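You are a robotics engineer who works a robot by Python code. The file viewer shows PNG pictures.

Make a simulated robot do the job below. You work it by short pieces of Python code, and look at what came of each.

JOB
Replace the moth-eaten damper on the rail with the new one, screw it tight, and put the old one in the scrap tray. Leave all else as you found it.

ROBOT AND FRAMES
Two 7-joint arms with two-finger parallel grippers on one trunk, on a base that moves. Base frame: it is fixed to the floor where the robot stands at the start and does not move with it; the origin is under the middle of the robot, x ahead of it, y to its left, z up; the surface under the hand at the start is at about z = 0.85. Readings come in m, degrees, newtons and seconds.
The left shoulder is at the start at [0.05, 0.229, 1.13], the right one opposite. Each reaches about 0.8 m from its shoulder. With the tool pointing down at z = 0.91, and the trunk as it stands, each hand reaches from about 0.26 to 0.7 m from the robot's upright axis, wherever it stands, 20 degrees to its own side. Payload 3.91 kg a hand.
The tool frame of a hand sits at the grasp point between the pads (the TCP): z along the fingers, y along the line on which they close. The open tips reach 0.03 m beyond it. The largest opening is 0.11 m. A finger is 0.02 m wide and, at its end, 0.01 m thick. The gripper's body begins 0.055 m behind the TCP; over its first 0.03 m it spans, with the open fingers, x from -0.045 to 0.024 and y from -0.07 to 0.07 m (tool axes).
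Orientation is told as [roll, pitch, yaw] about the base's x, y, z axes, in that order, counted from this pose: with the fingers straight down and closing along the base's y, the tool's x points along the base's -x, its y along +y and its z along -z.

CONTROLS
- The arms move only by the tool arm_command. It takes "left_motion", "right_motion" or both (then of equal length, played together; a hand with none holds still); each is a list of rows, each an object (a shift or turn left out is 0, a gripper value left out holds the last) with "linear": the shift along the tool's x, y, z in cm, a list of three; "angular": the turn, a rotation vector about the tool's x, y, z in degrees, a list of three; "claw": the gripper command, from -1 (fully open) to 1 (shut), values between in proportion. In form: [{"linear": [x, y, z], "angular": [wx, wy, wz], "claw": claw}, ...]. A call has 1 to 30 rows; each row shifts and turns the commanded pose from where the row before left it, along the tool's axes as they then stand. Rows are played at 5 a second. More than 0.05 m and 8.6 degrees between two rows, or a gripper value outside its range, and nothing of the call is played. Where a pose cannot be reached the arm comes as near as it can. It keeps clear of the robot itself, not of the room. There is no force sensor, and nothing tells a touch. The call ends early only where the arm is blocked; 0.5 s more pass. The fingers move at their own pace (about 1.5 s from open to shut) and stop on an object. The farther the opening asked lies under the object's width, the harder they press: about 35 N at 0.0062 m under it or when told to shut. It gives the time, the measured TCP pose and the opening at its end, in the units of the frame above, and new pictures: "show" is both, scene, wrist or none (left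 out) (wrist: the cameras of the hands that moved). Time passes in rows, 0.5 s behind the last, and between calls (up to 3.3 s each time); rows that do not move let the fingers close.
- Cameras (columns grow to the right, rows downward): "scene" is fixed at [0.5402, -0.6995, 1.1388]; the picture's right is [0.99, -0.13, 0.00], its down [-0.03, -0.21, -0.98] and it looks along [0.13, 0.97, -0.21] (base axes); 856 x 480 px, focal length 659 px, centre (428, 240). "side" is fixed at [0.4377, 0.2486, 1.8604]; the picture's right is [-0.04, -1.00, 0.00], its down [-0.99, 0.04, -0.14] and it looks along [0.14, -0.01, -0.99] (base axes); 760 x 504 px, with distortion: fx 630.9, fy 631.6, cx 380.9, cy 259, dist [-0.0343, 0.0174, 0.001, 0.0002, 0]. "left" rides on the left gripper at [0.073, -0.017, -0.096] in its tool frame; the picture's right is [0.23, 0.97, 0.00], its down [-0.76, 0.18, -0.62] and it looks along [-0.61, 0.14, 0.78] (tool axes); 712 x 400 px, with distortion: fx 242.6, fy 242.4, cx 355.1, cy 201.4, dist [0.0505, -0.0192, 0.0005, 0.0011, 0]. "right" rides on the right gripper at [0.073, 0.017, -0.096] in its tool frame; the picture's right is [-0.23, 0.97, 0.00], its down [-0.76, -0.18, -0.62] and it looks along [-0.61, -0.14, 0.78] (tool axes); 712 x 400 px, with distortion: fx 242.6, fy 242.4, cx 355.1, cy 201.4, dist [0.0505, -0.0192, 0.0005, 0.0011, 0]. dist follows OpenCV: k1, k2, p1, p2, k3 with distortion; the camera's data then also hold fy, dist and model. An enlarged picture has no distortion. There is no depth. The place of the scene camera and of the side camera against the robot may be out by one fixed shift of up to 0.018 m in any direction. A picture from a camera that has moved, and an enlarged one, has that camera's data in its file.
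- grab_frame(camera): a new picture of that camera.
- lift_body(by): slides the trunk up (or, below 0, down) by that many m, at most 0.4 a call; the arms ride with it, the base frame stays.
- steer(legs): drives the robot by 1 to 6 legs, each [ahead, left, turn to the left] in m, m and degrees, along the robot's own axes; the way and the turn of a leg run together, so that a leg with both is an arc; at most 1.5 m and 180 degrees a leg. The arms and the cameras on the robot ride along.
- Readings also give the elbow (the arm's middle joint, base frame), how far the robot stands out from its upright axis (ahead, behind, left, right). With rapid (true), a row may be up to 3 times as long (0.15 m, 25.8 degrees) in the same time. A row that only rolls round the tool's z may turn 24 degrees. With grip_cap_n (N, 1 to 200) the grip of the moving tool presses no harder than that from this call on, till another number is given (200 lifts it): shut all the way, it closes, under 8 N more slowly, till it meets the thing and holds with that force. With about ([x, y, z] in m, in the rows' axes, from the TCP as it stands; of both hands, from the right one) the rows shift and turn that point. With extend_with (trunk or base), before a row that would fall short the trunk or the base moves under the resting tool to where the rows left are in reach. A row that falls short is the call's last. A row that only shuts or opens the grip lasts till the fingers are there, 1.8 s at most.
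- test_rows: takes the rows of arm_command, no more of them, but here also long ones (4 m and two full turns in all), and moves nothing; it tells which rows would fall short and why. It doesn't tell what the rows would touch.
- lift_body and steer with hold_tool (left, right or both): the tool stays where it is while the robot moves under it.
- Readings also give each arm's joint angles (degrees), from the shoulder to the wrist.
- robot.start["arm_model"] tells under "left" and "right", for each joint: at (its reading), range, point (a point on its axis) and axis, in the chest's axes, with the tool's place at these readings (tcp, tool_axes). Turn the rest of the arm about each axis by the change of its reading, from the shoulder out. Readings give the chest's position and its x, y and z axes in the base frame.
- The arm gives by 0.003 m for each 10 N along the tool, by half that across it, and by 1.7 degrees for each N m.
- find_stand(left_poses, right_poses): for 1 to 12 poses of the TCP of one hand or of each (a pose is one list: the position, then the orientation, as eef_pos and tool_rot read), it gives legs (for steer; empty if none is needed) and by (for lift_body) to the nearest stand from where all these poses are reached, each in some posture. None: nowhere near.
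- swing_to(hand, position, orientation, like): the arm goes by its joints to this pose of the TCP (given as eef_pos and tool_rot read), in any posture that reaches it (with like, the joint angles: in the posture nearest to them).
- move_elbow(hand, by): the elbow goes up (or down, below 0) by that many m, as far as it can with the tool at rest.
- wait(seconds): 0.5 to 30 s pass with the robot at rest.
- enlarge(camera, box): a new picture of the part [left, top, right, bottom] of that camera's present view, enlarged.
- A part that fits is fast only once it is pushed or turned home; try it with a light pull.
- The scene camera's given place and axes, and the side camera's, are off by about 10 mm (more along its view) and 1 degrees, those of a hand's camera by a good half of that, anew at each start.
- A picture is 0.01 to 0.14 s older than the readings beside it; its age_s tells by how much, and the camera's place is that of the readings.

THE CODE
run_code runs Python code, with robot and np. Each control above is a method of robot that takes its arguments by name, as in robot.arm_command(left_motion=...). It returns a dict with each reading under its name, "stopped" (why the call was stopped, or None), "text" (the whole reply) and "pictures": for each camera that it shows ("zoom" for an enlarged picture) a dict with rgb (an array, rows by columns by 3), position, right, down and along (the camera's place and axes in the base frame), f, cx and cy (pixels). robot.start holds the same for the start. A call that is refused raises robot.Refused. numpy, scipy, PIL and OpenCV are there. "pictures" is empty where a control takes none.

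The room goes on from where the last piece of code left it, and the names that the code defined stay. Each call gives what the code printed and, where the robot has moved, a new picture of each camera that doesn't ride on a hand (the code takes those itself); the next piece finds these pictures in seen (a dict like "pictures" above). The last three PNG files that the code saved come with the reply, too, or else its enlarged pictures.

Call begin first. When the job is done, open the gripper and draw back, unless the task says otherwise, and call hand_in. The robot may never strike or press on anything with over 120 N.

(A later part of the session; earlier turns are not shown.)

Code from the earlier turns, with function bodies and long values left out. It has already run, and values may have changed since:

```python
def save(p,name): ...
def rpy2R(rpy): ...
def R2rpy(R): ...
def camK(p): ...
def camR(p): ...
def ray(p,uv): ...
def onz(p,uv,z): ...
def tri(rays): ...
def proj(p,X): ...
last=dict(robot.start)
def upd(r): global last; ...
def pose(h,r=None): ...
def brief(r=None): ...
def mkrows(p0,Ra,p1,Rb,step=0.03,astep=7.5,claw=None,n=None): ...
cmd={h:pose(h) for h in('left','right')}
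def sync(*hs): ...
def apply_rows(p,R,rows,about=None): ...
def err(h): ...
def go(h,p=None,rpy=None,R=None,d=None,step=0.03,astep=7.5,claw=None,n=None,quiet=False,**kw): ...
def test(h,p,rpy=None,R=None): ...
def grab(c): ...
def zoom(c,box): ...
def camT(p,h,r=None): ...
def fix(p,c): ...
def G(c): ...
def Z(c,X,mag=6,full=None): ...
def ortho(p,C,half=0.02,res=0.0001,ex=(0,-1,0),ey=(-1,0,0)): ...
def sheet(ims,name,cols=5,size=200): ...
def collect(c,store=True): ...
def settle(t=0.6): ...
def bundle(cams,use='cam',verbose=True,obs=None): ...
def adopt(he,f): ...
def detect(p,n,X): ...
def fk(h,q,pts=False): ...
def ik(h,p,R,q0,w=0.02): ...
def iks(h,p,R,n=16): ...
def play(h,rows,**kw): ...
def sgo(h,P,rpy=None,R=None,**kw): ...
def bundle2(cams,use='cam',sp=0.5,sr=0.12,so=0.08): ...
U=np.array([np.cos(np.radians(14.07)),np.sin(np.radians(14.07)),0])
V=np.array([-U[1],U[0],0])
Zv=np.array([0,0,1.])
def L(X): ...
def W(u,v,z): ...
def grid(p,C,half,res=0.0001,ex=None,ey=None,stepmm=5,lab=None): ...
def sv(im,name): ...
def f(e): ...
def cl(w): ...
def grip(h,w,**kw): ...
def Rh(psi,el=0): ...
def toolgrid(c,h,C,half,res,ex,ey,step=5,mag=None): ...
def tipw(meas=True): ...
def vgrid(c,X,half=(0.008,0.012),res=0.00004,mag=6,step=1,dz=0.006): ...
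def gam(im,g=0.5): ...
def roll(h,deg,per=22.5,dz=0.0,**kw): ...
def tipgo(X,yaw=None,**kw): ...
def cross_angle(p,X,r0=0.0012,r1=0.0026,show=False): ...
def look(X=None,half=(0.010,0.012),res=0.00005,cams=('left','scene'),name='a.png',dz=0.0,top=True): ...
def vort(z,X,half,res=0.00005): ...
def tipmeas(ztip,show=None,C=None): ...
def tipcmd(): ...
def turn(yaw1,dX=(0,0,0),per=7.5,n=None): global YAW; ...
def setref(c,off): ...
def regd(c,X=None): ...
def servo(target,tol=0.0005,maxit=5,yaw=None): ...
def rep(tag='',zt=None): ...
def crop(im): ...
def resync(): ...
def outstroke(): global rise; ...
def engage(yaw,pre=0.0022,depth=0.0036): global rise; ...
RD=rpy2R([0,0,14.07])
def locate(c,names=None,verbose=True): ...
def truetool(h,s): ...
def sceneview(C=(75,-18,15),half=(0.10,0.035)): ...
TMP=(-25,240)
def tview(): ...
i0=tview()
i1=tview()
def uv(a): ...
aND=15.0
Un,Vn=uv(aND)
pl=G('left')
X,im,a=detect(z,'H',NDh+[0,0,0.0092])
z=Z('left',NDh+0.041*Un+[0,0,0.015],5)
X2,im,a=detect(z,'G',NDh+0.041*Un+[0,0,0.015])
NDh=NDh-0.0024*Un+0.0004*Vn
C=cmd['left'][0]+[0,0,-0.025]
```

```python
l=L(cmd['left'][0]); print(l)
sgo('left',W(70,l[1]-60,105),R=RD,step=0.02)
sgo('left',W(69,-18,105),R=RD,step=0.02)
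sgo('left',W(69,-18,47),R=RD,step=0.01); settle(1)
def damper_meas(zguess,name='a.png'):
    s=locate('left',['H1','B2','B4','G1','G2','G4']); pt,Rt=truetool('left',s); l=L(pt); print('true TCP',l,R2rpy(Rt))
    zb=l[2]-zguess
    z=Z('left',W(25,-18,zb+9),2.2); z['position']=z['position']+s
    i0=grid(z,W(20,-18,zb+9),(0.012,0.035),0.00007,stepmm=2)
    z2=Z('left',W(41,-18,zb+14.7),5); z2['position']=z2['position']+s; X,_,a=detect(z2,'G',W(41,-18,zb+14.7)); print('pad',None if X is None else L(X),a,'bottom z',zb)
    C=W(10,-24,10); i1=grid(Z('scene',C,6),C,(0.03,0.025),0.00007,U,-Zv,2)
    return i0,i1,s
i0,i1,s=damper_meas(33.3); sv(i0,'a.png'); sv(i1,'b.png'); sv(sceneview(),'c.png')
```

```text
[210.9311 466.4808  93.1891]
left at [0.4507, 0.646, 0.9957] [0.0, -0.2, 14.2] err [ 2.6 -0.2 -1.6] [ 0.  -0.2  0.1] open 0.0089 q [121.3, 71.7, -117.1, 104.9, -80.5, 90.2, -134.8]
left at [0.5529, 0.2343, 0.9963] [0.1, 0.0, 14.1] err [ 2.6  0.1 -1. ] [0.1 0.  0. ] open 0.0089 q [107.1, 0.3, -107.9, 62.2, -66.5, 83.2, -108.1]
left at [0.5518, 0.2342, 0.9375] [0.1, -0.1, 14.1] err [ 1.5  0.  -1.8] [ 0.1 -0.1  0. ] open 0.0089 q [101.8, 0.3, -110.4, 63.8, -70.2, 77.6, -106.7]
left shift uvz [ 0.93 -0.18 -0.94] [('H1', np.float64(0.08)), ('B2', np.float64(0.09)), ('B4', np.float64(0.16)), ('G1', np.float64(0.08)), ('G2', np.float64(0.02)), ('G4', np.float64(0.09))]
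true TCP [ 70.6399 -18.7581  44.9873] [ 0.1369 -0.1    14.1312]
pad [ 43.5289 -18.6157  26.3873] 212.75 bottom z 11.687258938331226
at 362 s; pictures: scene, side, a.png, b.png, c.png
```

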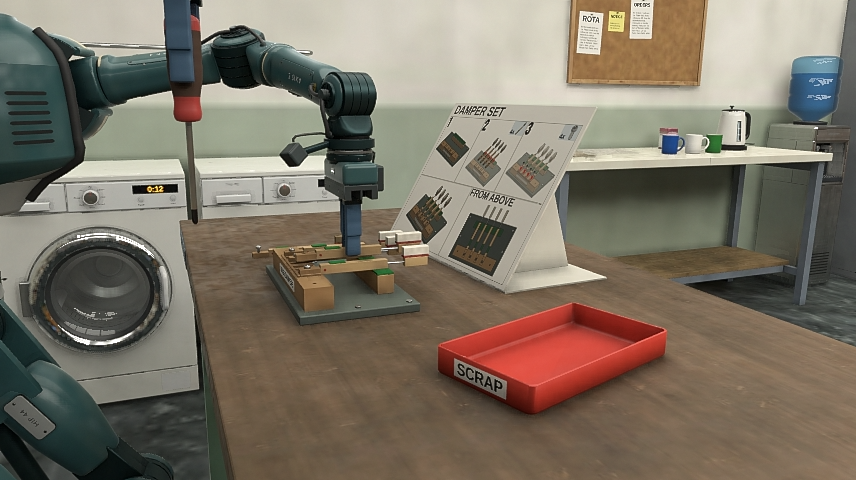

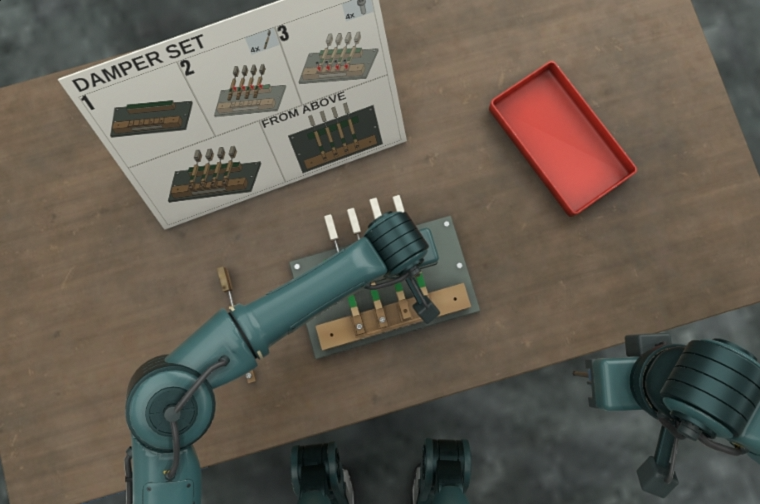

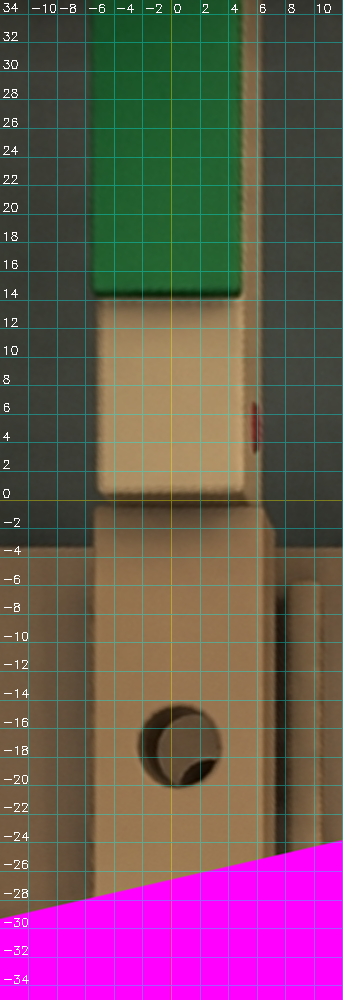

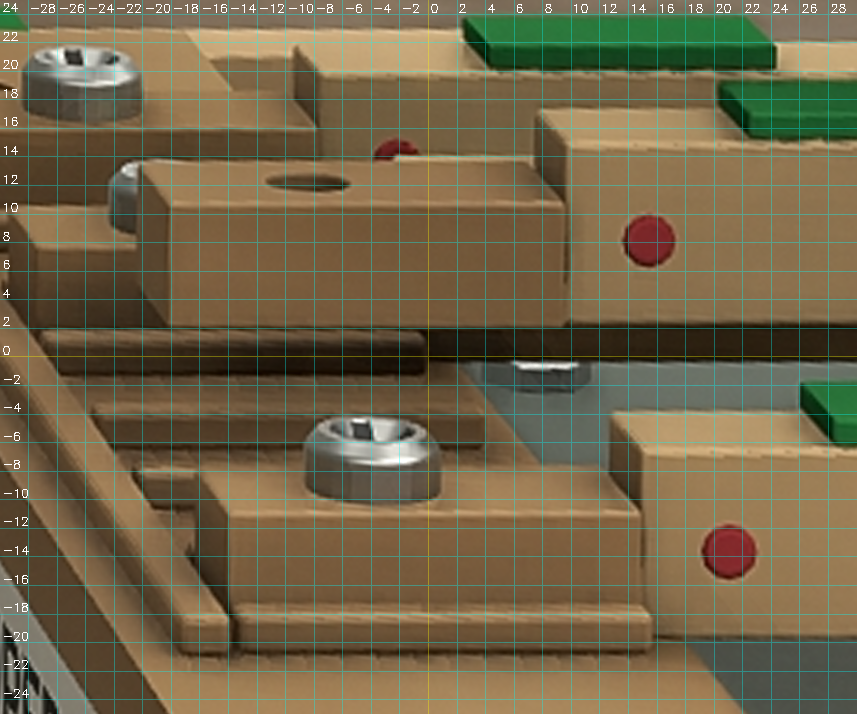

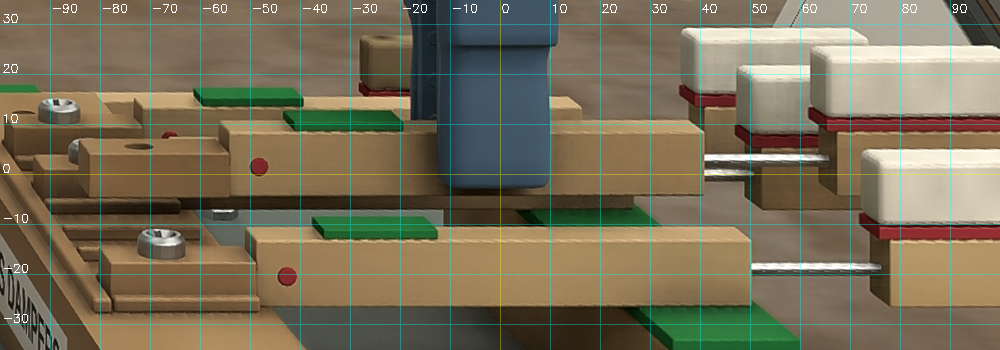

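```python
def dl(u,v,z): return (u*U+v*V+z*Zv)/1000
go('left',d=dl(-1.4,0.55,-7),n=6); settle()
i0,i1,s=damper_meas(33.0); sv(np.hstack([i0[286:],i1]),'a.png')
```

```text
left at [0.5514, 0.2341, 0.9305] [0.1, -0.1, 14.2] err [ 2.6 -0.3 -1.8] [ 0.1 -0.1  0.1] open 0.0089 q [101.2, 0.5, -110.8, 64.5, -70.7, 76.8, -106.2]
left shift uvz [ 0.61 -0.15 -0.14] [('H1', np.float64(0.04)), ('B2', np.float64(0.03)), ('B4', np.float64(0.06)), ('G1', np.float64(0.03)), ('G2', np.float64(0.05)), ('G4', np.float64(0.03))]
true TCP [ 69.2627 -17.8097  37.2327] [ 0.0819 -0.0677 14.1608]
pad [ 42.1265 -17.6909  18.9327] 213.70000000000002 bottom z 4.232738954836698
at 364 s; pictures: scene, side, a.png
```

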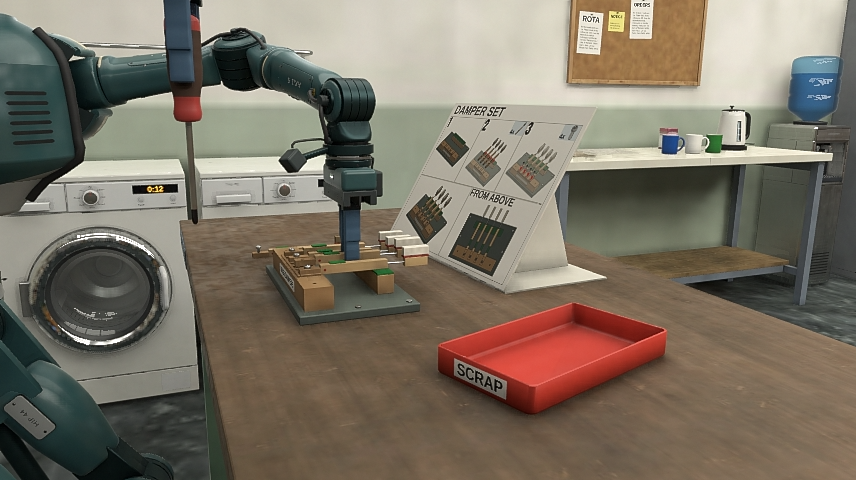

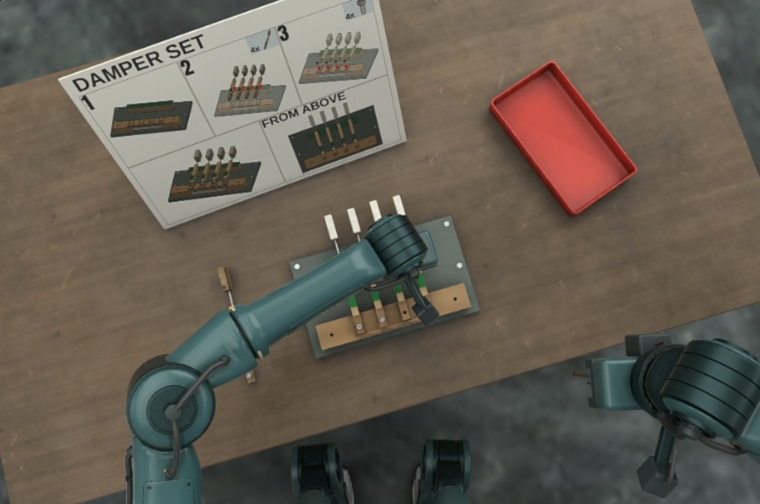

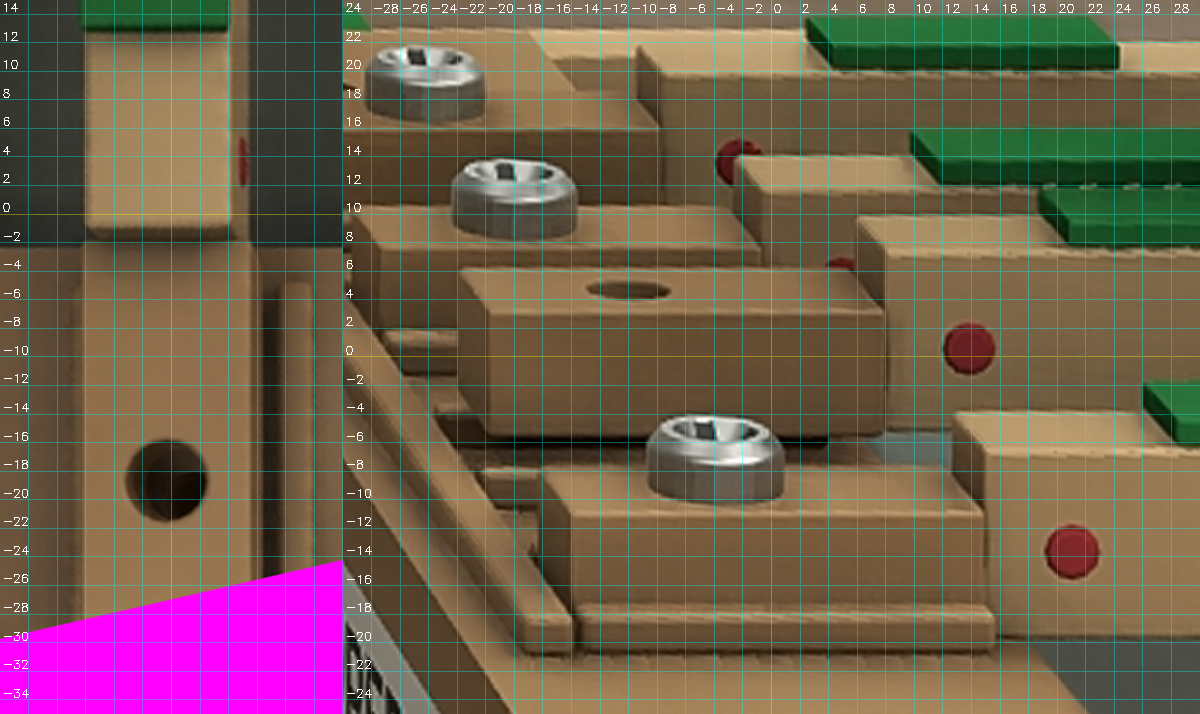

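```python
go('left',d=dl(-0.2,-0.25,-3.4),n=6); settle()
i0,i1,s=damper_meas(33.0); sv(np.hstack([i0[286:],i1]),'a.png')
```

```text
left at [0.5519, 0.2336, 0.9268] [0.1, -0.1, 14.2] err [ 3.2 -0.5 -2.1] [ 0.1 -0.1  0.1] open 0.0089 q [100.8, 0.3, -110.9, 64.0, -70.8, 76.6, -106.4]
left shift uvz [ 0.97 -0.26 -0.96] [('H1', np.float64(0.11)), ('B2', np.float64(0.16)), ('B4', np.float64(0.18)), ('G1', np.float64(0.03)), ('G2', np.float64(0.08)), ('G4', np.float64(0.12))]
true TCP [ 70.2421 -18.1618  34.2544] [ 0.0364 -0.1122 14.2274]
pad [ 43.1187 -18.1014  15.9544] 213.59 bottom z 1.2544418977300822
at 366 s; pictures: scene, side, a.png
```

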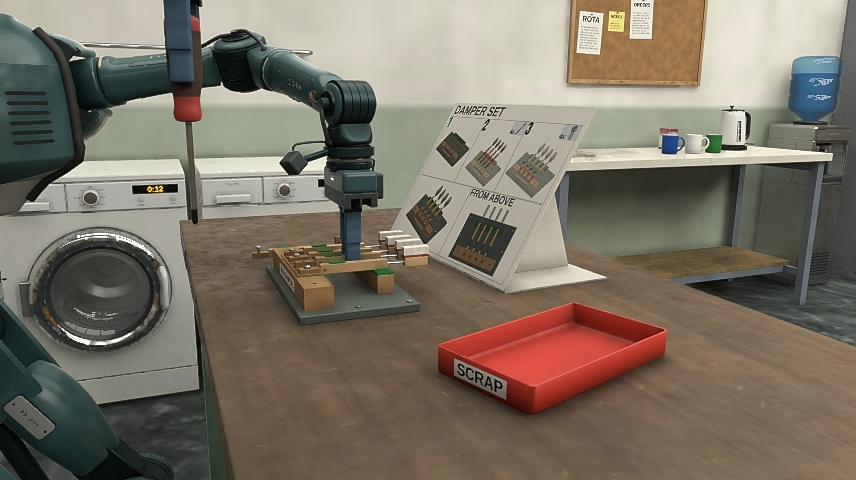

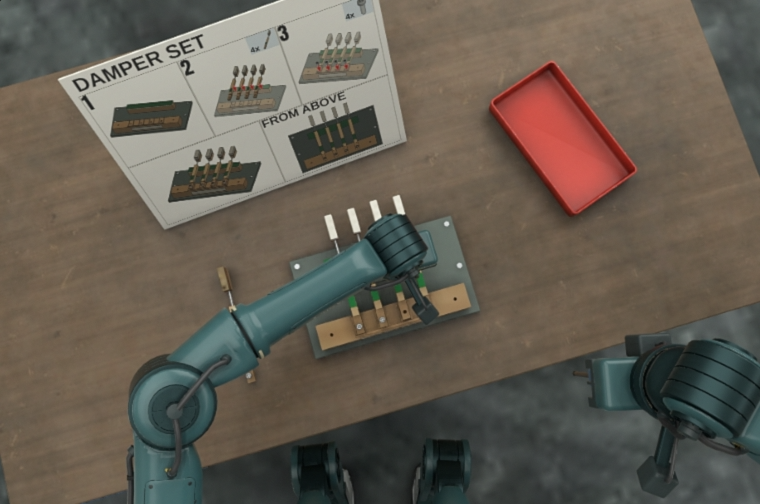

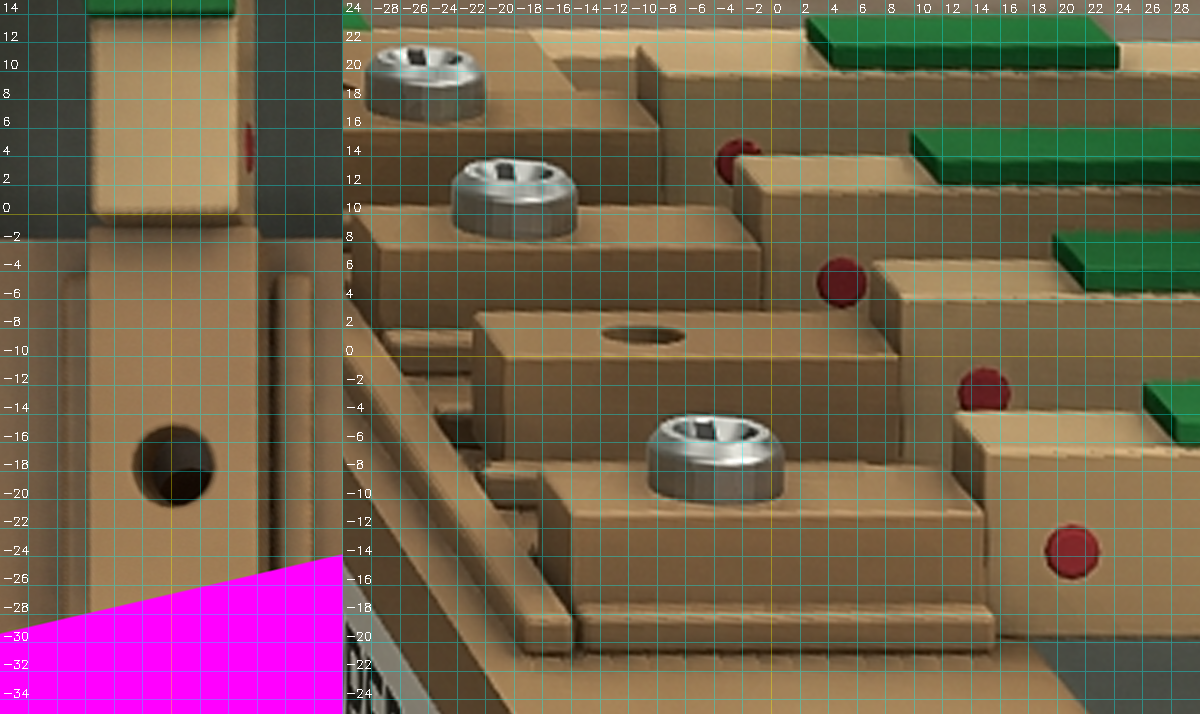

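```python
go('left',d=dl(-1.9,0.05,-1.2),n=6); settle()
i0,i1,s=damper_meas(33.0); sv(np.hstack([i0[286:],i1]),'a.png')
```

```text
left at [0.5492, 0.2333, 0.9262] [0.0, -0.2, 14.1] err [ 2.3 -0.4 -1.5] [ 0.  -0.2  0. ] open 0.0089 q [100.9, 0.5, -111.0, 64.9, -71.0, 76.3, -105.7]
left shift uvz [-0.22  0.32  0.6 ] [('H1', np.float64(0.04)), ('B2', np.float64(0.11)), ('B4', np.float64(0.12)), ('G1', np.float64(0.09)), ('G2', np.float64(0.04)), ('G4', np.float64(0.11))]
true TCP [ 67.5276 -18.2982  33.0611] [ 0.1429 -0.2076 14.2441]
pad [ 40.2721 -18.2564  14.7611] 210.13 bottom z 0.061071610316574265
at 368 s; pictures: scene, side, a.png
```

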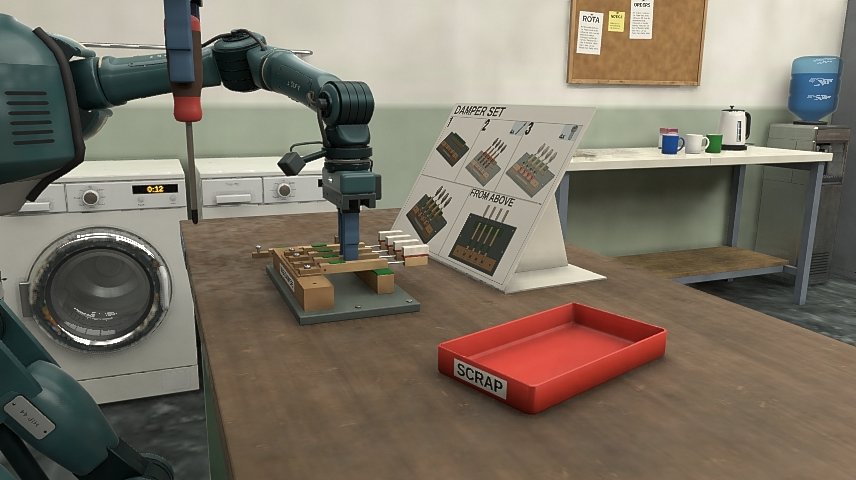

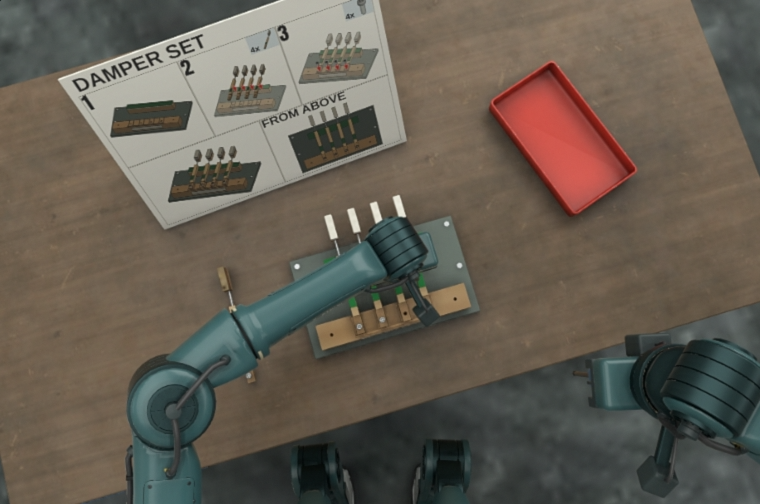

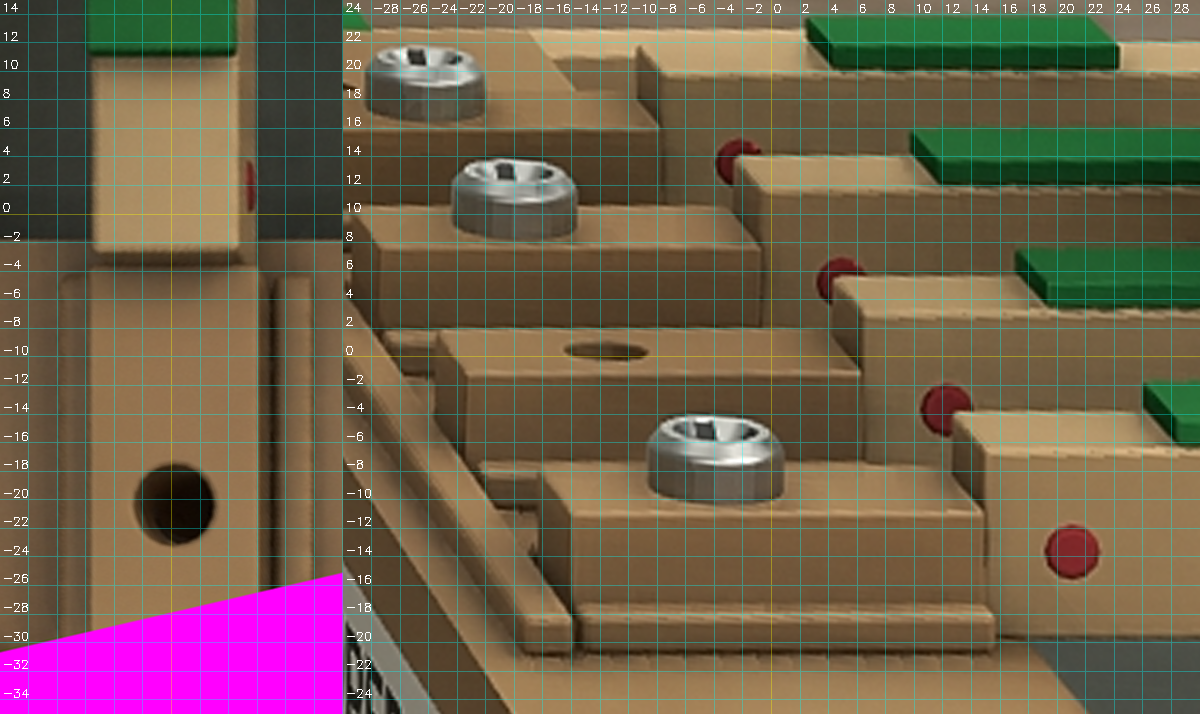

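```python
go('left',d=dl(0.35,0.2,0.0),n=3); settle()
i0,i1,s=damper_meas(33.0); sv(np.hstack([i0[286:],i1]),'a.png')
```

```text
left at [0.5493, 0.2333, 0.9261] [0.0, -0.1, 14.1] err [ 2.2 -0.6 -1.6] [ 0.  -0.1  0. ] open 0.0089 q [100.8, 0.5, -110.9, 64.7, -71.0, 76.3, -105.8]
left shift uvz [-0.15  0.31  0.59] [('H1', np.float64(0.04)), ('B2', np.float64(0.1)), ('B4', np.float64(0.12)), ('G1', np.float64(0.07)), ('G2', np.float64(0.05)), ('G4', np.float64(0.11))]
true TCP [ 67.5863 -17.8962  32.9392] [ 0.1396 -0.1185 14.1878]
pad [ 40.4547 -17.7845  14.6392] 213.39000000000001 bottom z -0.06081422253387103
at 369 s; pictures: scene, side, a.png
```

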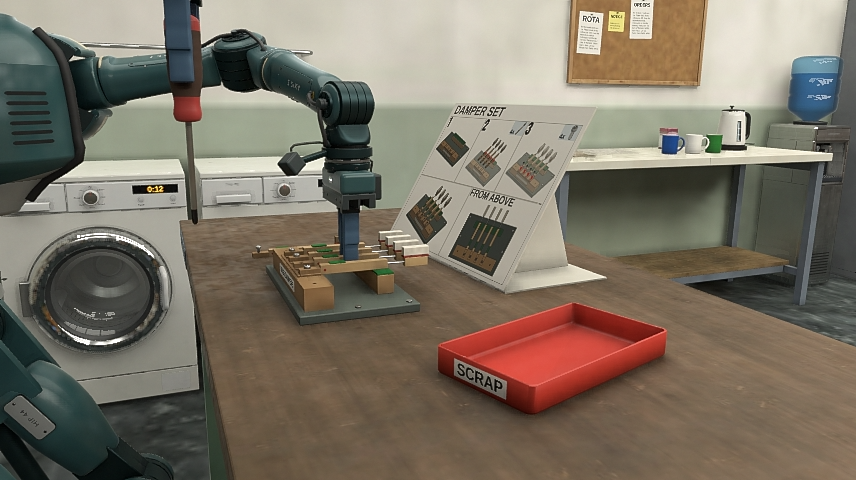

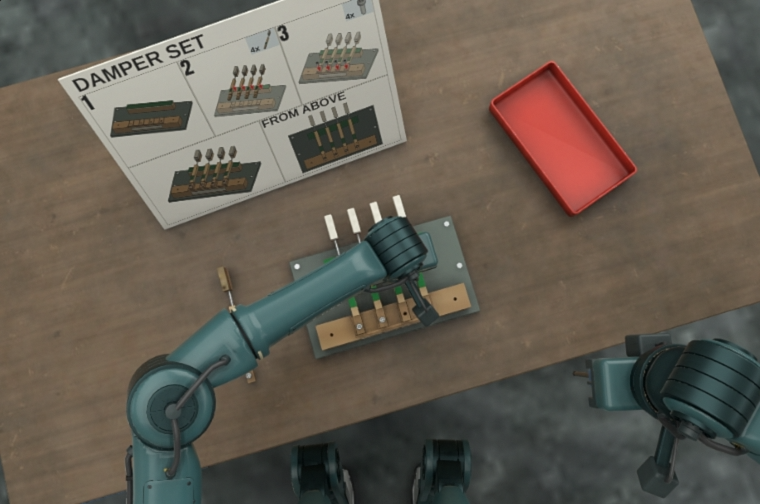

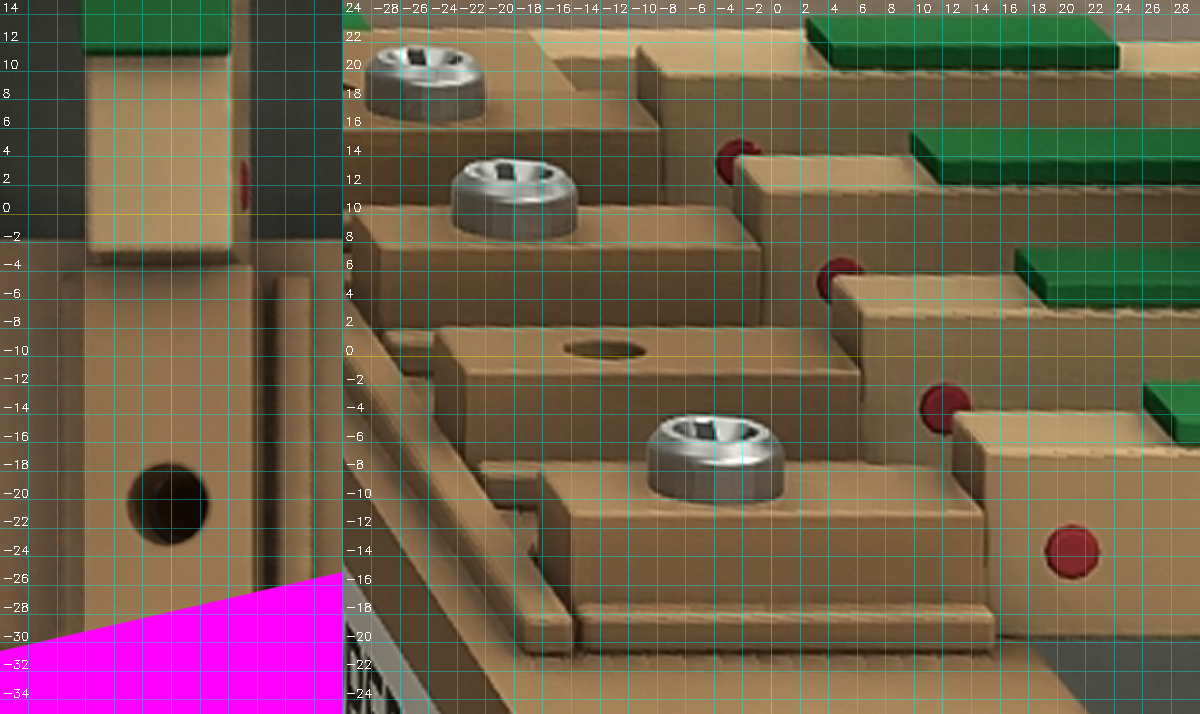

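```python
go('left',d=dl(0.35,-0.1,0.0),n=3); settle()
i0,i1,s=damper_meas(33.0); sv(np.hstack([i0[286:],i1]),'a.png')
```

```text
left at [0.5501, 0.2347, 0.9254] [0.0, -0.1, 14.4] err [ 2.6  0.8 -2.3] [ 0.  -0.1  0.3] open 0.0089 q [100.7, 0.6, -110.9, 64.7, -71.0, 76.3, -105.9]
left shift uvz [-0.92 -0.69 -0.49] [('H1', np.float64(0.04)), ('B2', np.float64(0.07)), ('B4', np.float64(0.08)), ('G1', np.float64(0.02)), ('G2', np.float64(0.05)), ('G4', np.float64(0.08))]
true TCP [ 68.5941 -17.5957  32.9612] [-0.0065 -0.0719 14.3201]
pad [ 41.4486 -17.6139  14.6612] 213.29 bottom z -0.03877467302245918
at 371 s; pictures: scene, side, a.png
```

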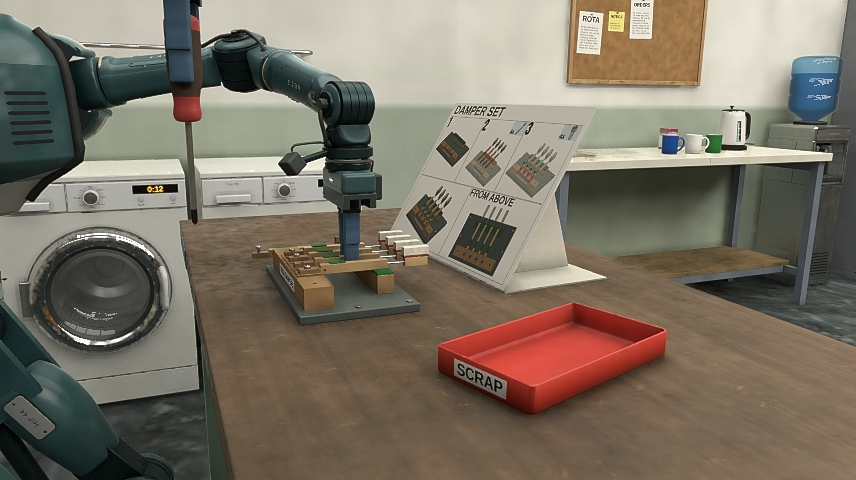

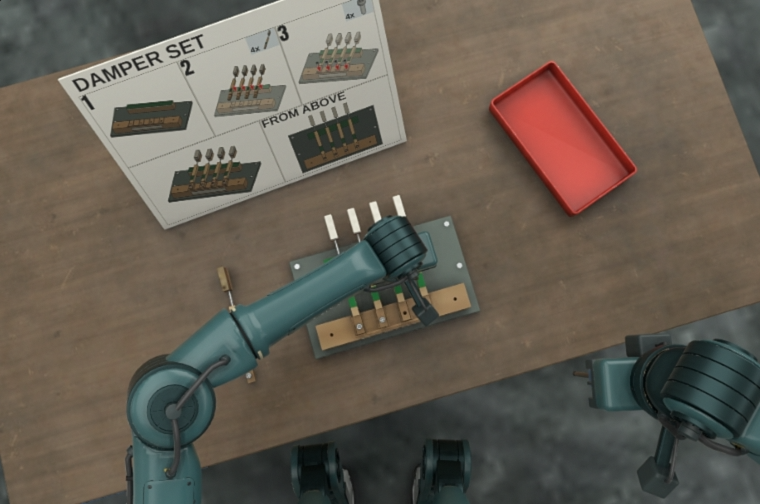

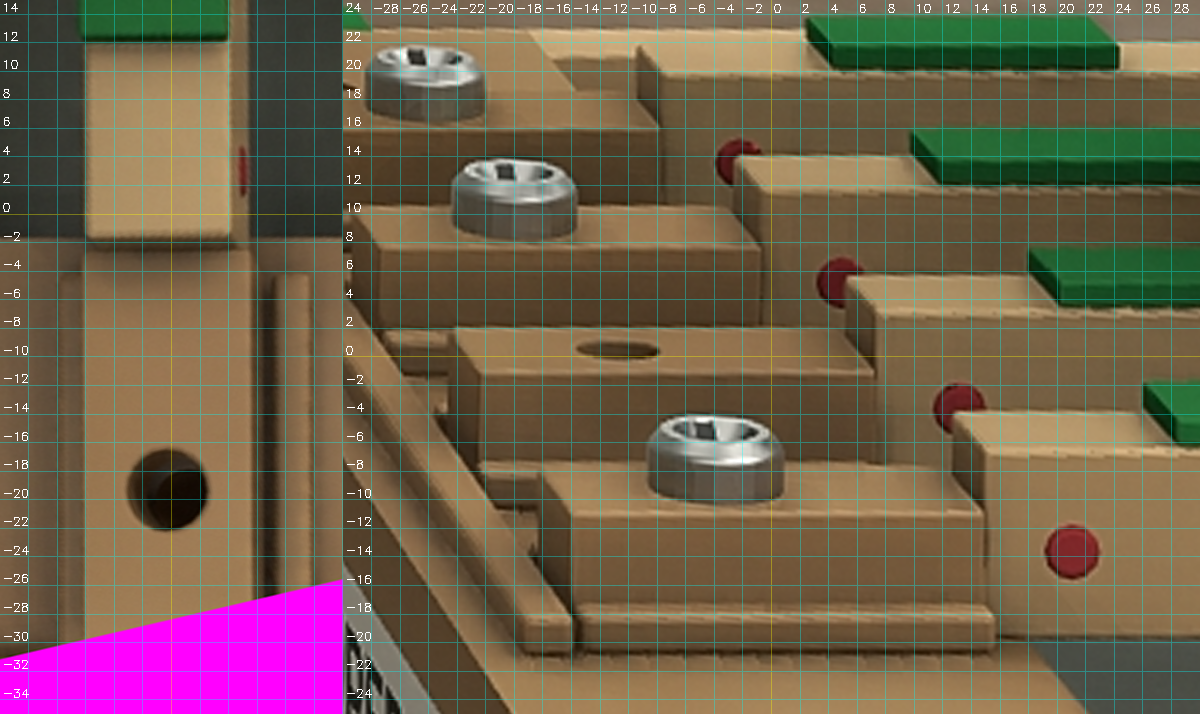

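```python
def padpos():
    s=locate('left',['H1','B2','B4','G1','G2'],verbose=False)
    z2=Z('left',W(41,-18,14.7),5); z2['position']=z2['position']+s; X,_,a=detect(z2,'G',W(41,-18,14.7)); return L(X)
e=np.array([40.88-41.45,-18.03+17.61])
for k in range(6):
    go('left',d=dl(0.7*e[0],0.7*e[1],0),n=3,quiet=True); settle()
    l=padpos(); e=np.array([40.88,-18.03])-l[:2]; print(l,e)
    if np.linalg.norm(e)<0.27: break
i0,i1,s=damper_meas(33.0); sv(np.hstack([i0[286:],i1]),'a.png')
```

```text
[ 41.3606 -17.6117  14.7   ] [-0.4806 -0.4183]
[ 40.77   -17.5763  14.7   ] [ 0.11   -0.4537]
[ 40.4539 -17.6217  14.7   ] [ 0.4261 -0.4083]
[ 40.3944 -17.7134  14.7   ] [ 0.4856 -0.3166]
[ 40.9582 -18.6288  14.7   ] [-0.0782  0.5988]
[ 41.0094 -18.6594  14.7   ] [-0.1294  0.6294]
left shift uvz [-0.76 -0.07  1.38] [('H1', np.float64(0.04)), ('B2', np.float64(0.04)), ('B4', np.float64(0.07)), ('G1', np.float64(0.05)), ('G2', np.float64(0.02)), ('G4', np.float64(0.06))]
true TCP [ 68.1447 -18.8483  32.9611] [ 0.1996 -0.1247 14.0435]
pad [ 41.0313 -18.6262  14.6611] 213.62 bottom z -0.03892420787307316
at 379 s; pictures: scene, side, a.png
```

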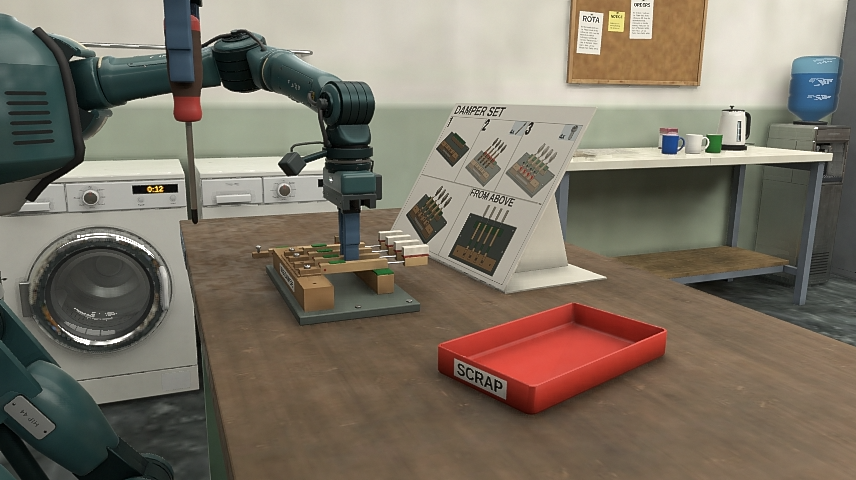

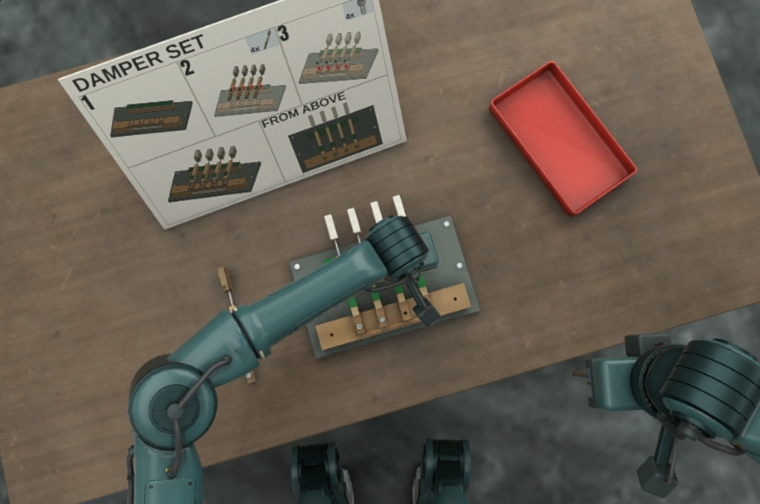

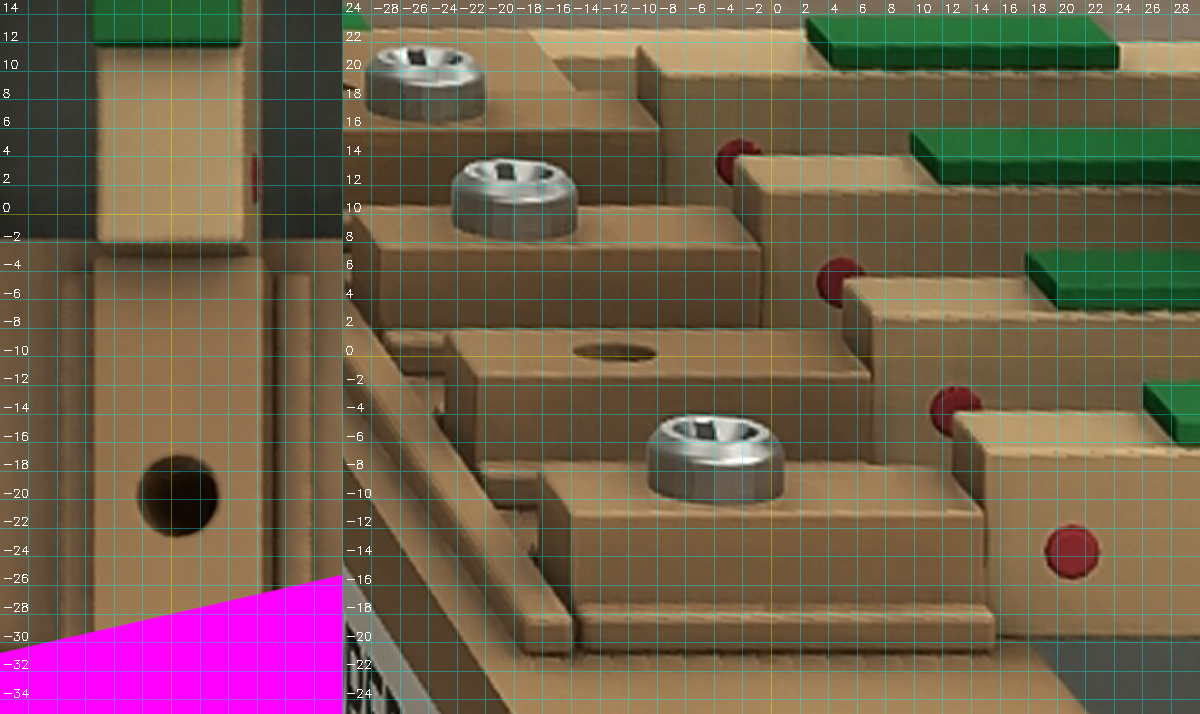

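```python
e=np.array([-0.1,0.6])
for k in range(8):
    go('left',d=dl(0.4*e[0],0.4*e[1],0),n=3,quiet=True); settle()
    l=padpos(); e=np.array([40.88,-18.05])-l[:2]; print(l,e)
    if np.linalg.norm(e)<0.33: break
i0,i1,s=damper_meas(33.0); sv(np.hstack([i0[286:],i1]),'a.png')
```

```text
[ 40.9735 -18.6913  14.7   ] [-0.0935  0.6413]
[ 40.9499 -18.6493  14.7   ] [-0.0699  0.5993]
[ 40.4342 -18.3834  14.7   ] [0.4458 0.3334]
[ 40.4284 -18.3814  14.7   ] [0.4516 0.3314]
[ 40.3657 -18.4077  14.7   ] [0.5143 0.3577]
[ 40.7815 -18.6016  14.7   ] [0.0985 0.5516]
[ 41.4511 -17.7413  14.7   ] [-0.5711 -0.3087]
[ 41.5193 -17.736   14.7   ] [-0.6393 -0.314 ]
left shift uvz [-0.33  0.63  0.41] [('H1', np.float64(0.16)), ('B2', np.float64(0.15)), ('B4', np.float64(0.27)), ('G1', np.float64(0.1)), ('G2', np.float64(0.02)), ('G4', np.float64(0.11))]
true TCP [ 68.7006 -17.8393  32.9261] [ 0.0983 -0.098  14.133 ]
pad [ 41.5851 -17.6916  14.6261] 213.33 bottom z -0.07387716218462259
at 389 s; pictures: scene, side, a.png
```

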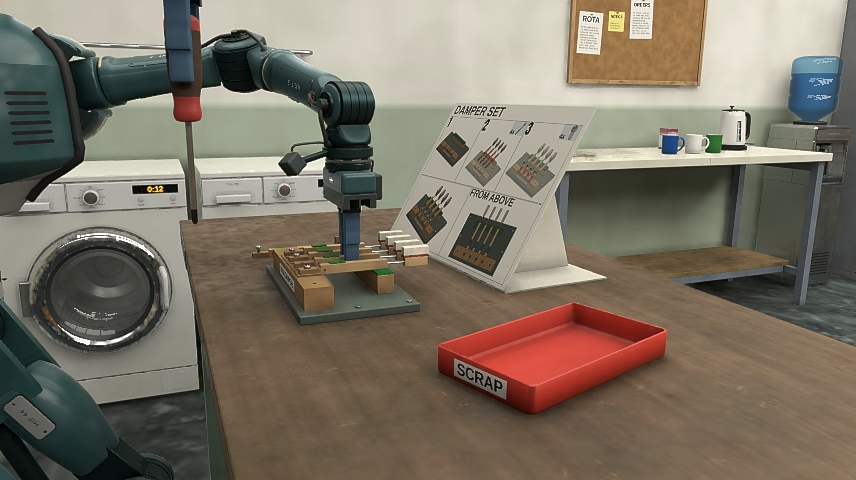

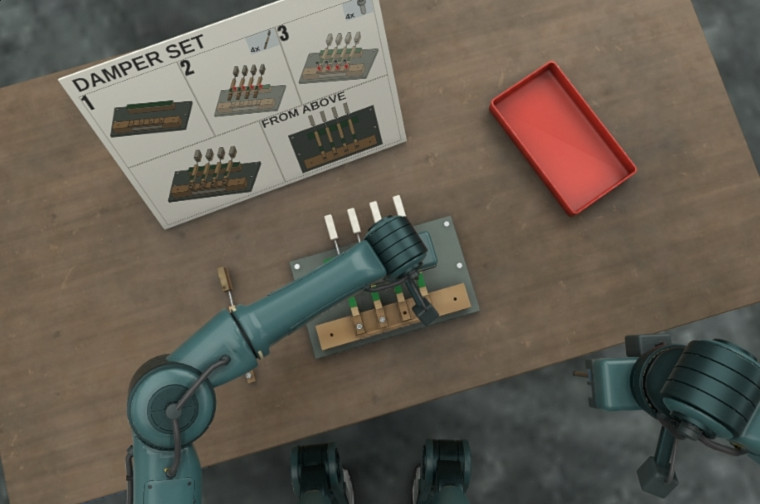

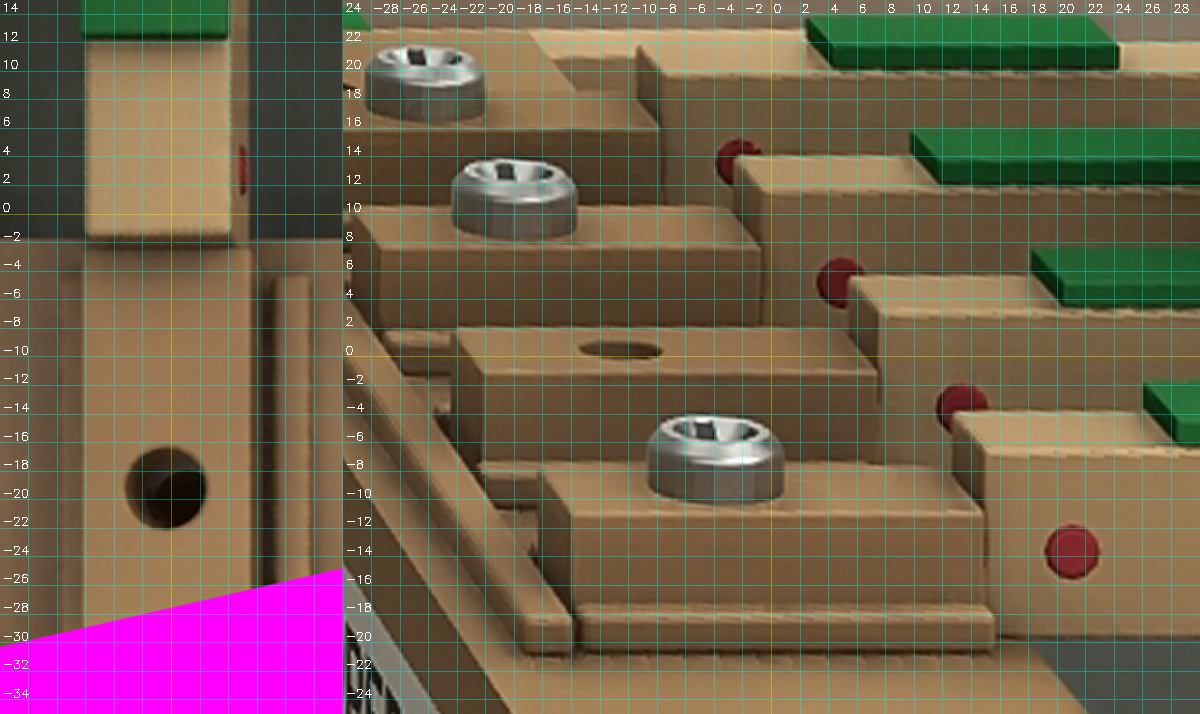

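```python
e=np.array([-0.64,-0.31])
for k in range(10):
    go('left',d=dl(0.3*e[0],0.25*e[1],0),n=2,quiet=True); settle()
    l=padpos(); e=np.array([40.88,-18.05])-l[:2]; print(l,e)
    if np.linalg.norm(e)<0.42: break
i0,i1,s=damper_meas(33.0); sv(np.hstack([i0[286:],i1]),'a.png')
```

```text
[ 41.538  -17.7337  14.7   ] [-0.658  -0.3163]
[ 40.701  -17.5992  14.7   ] [ 0.179  -0.4508]
[ 40.7706 -17.5839  14.7   ] [ 0.1094 -0.4661]
[ 41.7356 -18.0156  14.7   ] [-0.8556 -0.0344]
[ 40.7896 -17.791   14.7   ] [ 0.0904 -0.259 ]
left shift uvz [-0.35 -0.4   0.28] [('H1', np.float64(0.06)), ('B2', np.float64(0.01)), ('B4', np.float64(0.1)), ('G1', np.float64(0.08)), ('G2', np.float64(0.03)), ('G4', np.float64(0.06))]
true TCP [ 67.9883 -17.8537  32.9209] [ 0.1076 -0.0347 14.1613]
pad [ 40.8138 -17.7494  14.6209] 212.14000000000001 bottom z -0.07908687406563075
at 395 s; pictures: scene, side, a.png
```

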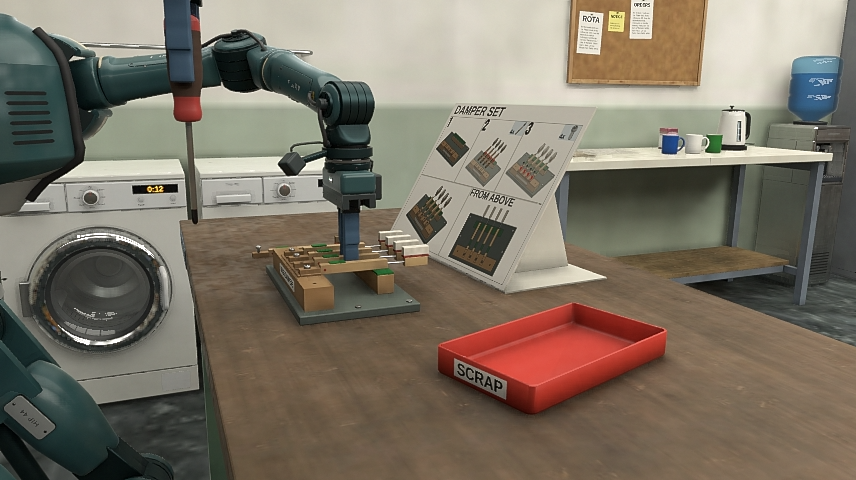

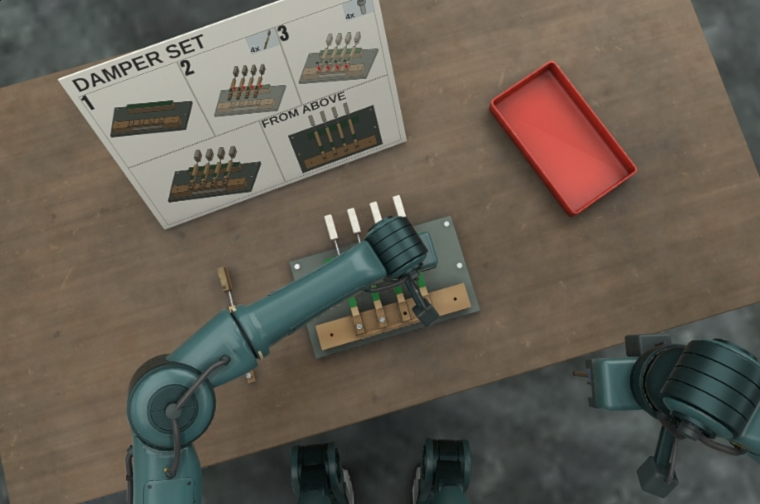

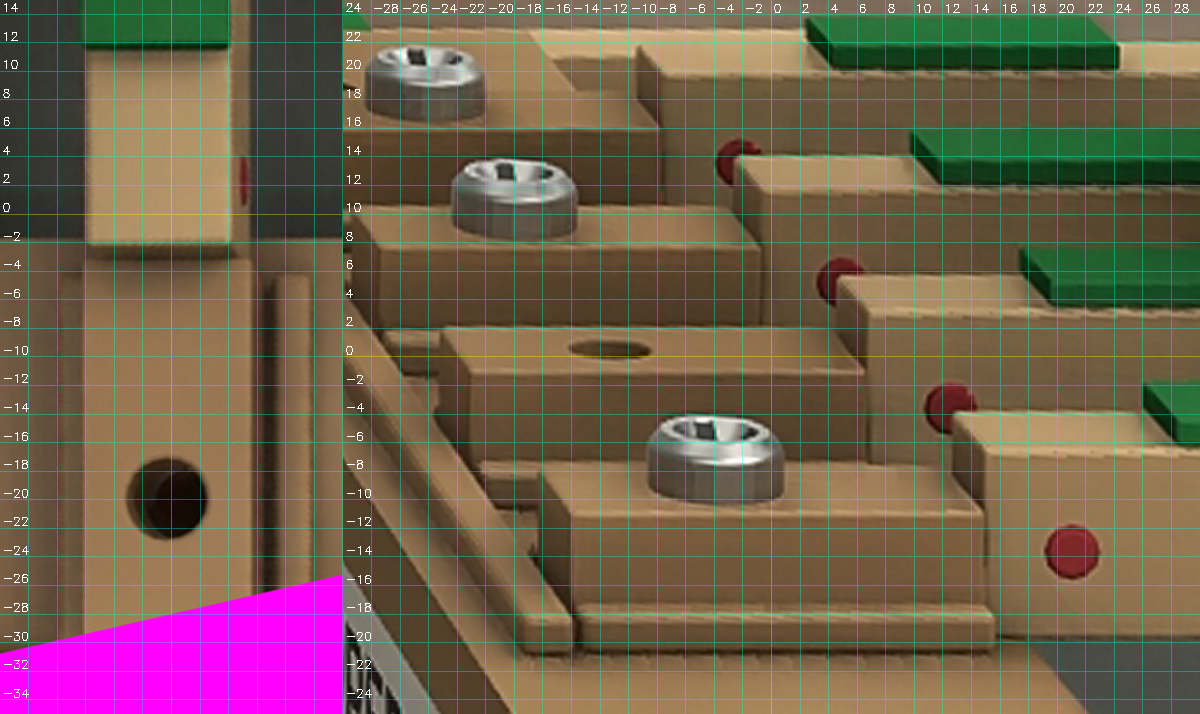

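```python
grip('left',0.022); settle(); print(padpos())
go('left',d=[0,0,0.02],step=0.005); go('left',d=[0,0,0.05],step=0.015)
sgo('left',W(TMP[0],TMP[1],100),R=RD); settle()
sv(grid(Z('side',W(75,-18,10),3.5),W(75,-18,9),(0.05,0.10),0.0002,stepmm=10),'a.png')
sgo('left',W(TMP[0],TMP[1],25),R=RD,step=0.015); settle(1)
C=W(TMP[0],TMP[1],-23); 
z=Z('left',C,5); i0=grid(z,C,(0.015,0.015),0.00005,stepmm=2); i1=grid(Z('scene',C,6),C,(0.02,0.02),0.0000667,U,-Zv,2)
sv(np.hstack([i0,i1]),'b.png'); save(G('left'),'c.png')
```

```text
left opening 0.0218
[ 40.923  -17.7152  14.7   ]
left at [0.5504, 0.2355, 0.9454] [0.0, -0.3, 14.2] err [ 3.2  1.8 -2.3] [ 0.1 -0.3  0.1] open 0.0218 q [103.3, 0.6, -111.0, 64.9, -68.8, 77.5, -106.4]
left at [0.5503, 0.2325, 0.9961] [0.0, -0.2, 14.2] err [ 3.1 -1.2 -1.6] [ 0.  -0.2  0.1] open 0.0218 q [107.3, 0.7, -107.9, 63.3, -66.6, 82.8, -107.4]
left at [0.3987, 0.4619, 0.993] [0.0, -0.3, 14.1] err [2.3 0.3 0.7] [ 0.1 -0.3  0. ] open 0.0218 q [121.0, 51.6, -114.9, 123.5, -74.3, 80.0, -99.5]
left at [0.3981, 0.4614, 0.9154] [0.1, -0.2, 14.2] err [ 1.7 -0.2 -1.9] [ 0.1 -0.2  0.1] open 0.0218 q [113.4, 49.7, -122.0, 124.2, -85.1, 70.6, -96.4]
at 404 s; pictures: scene, side, a.png, b.png, c.png
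```

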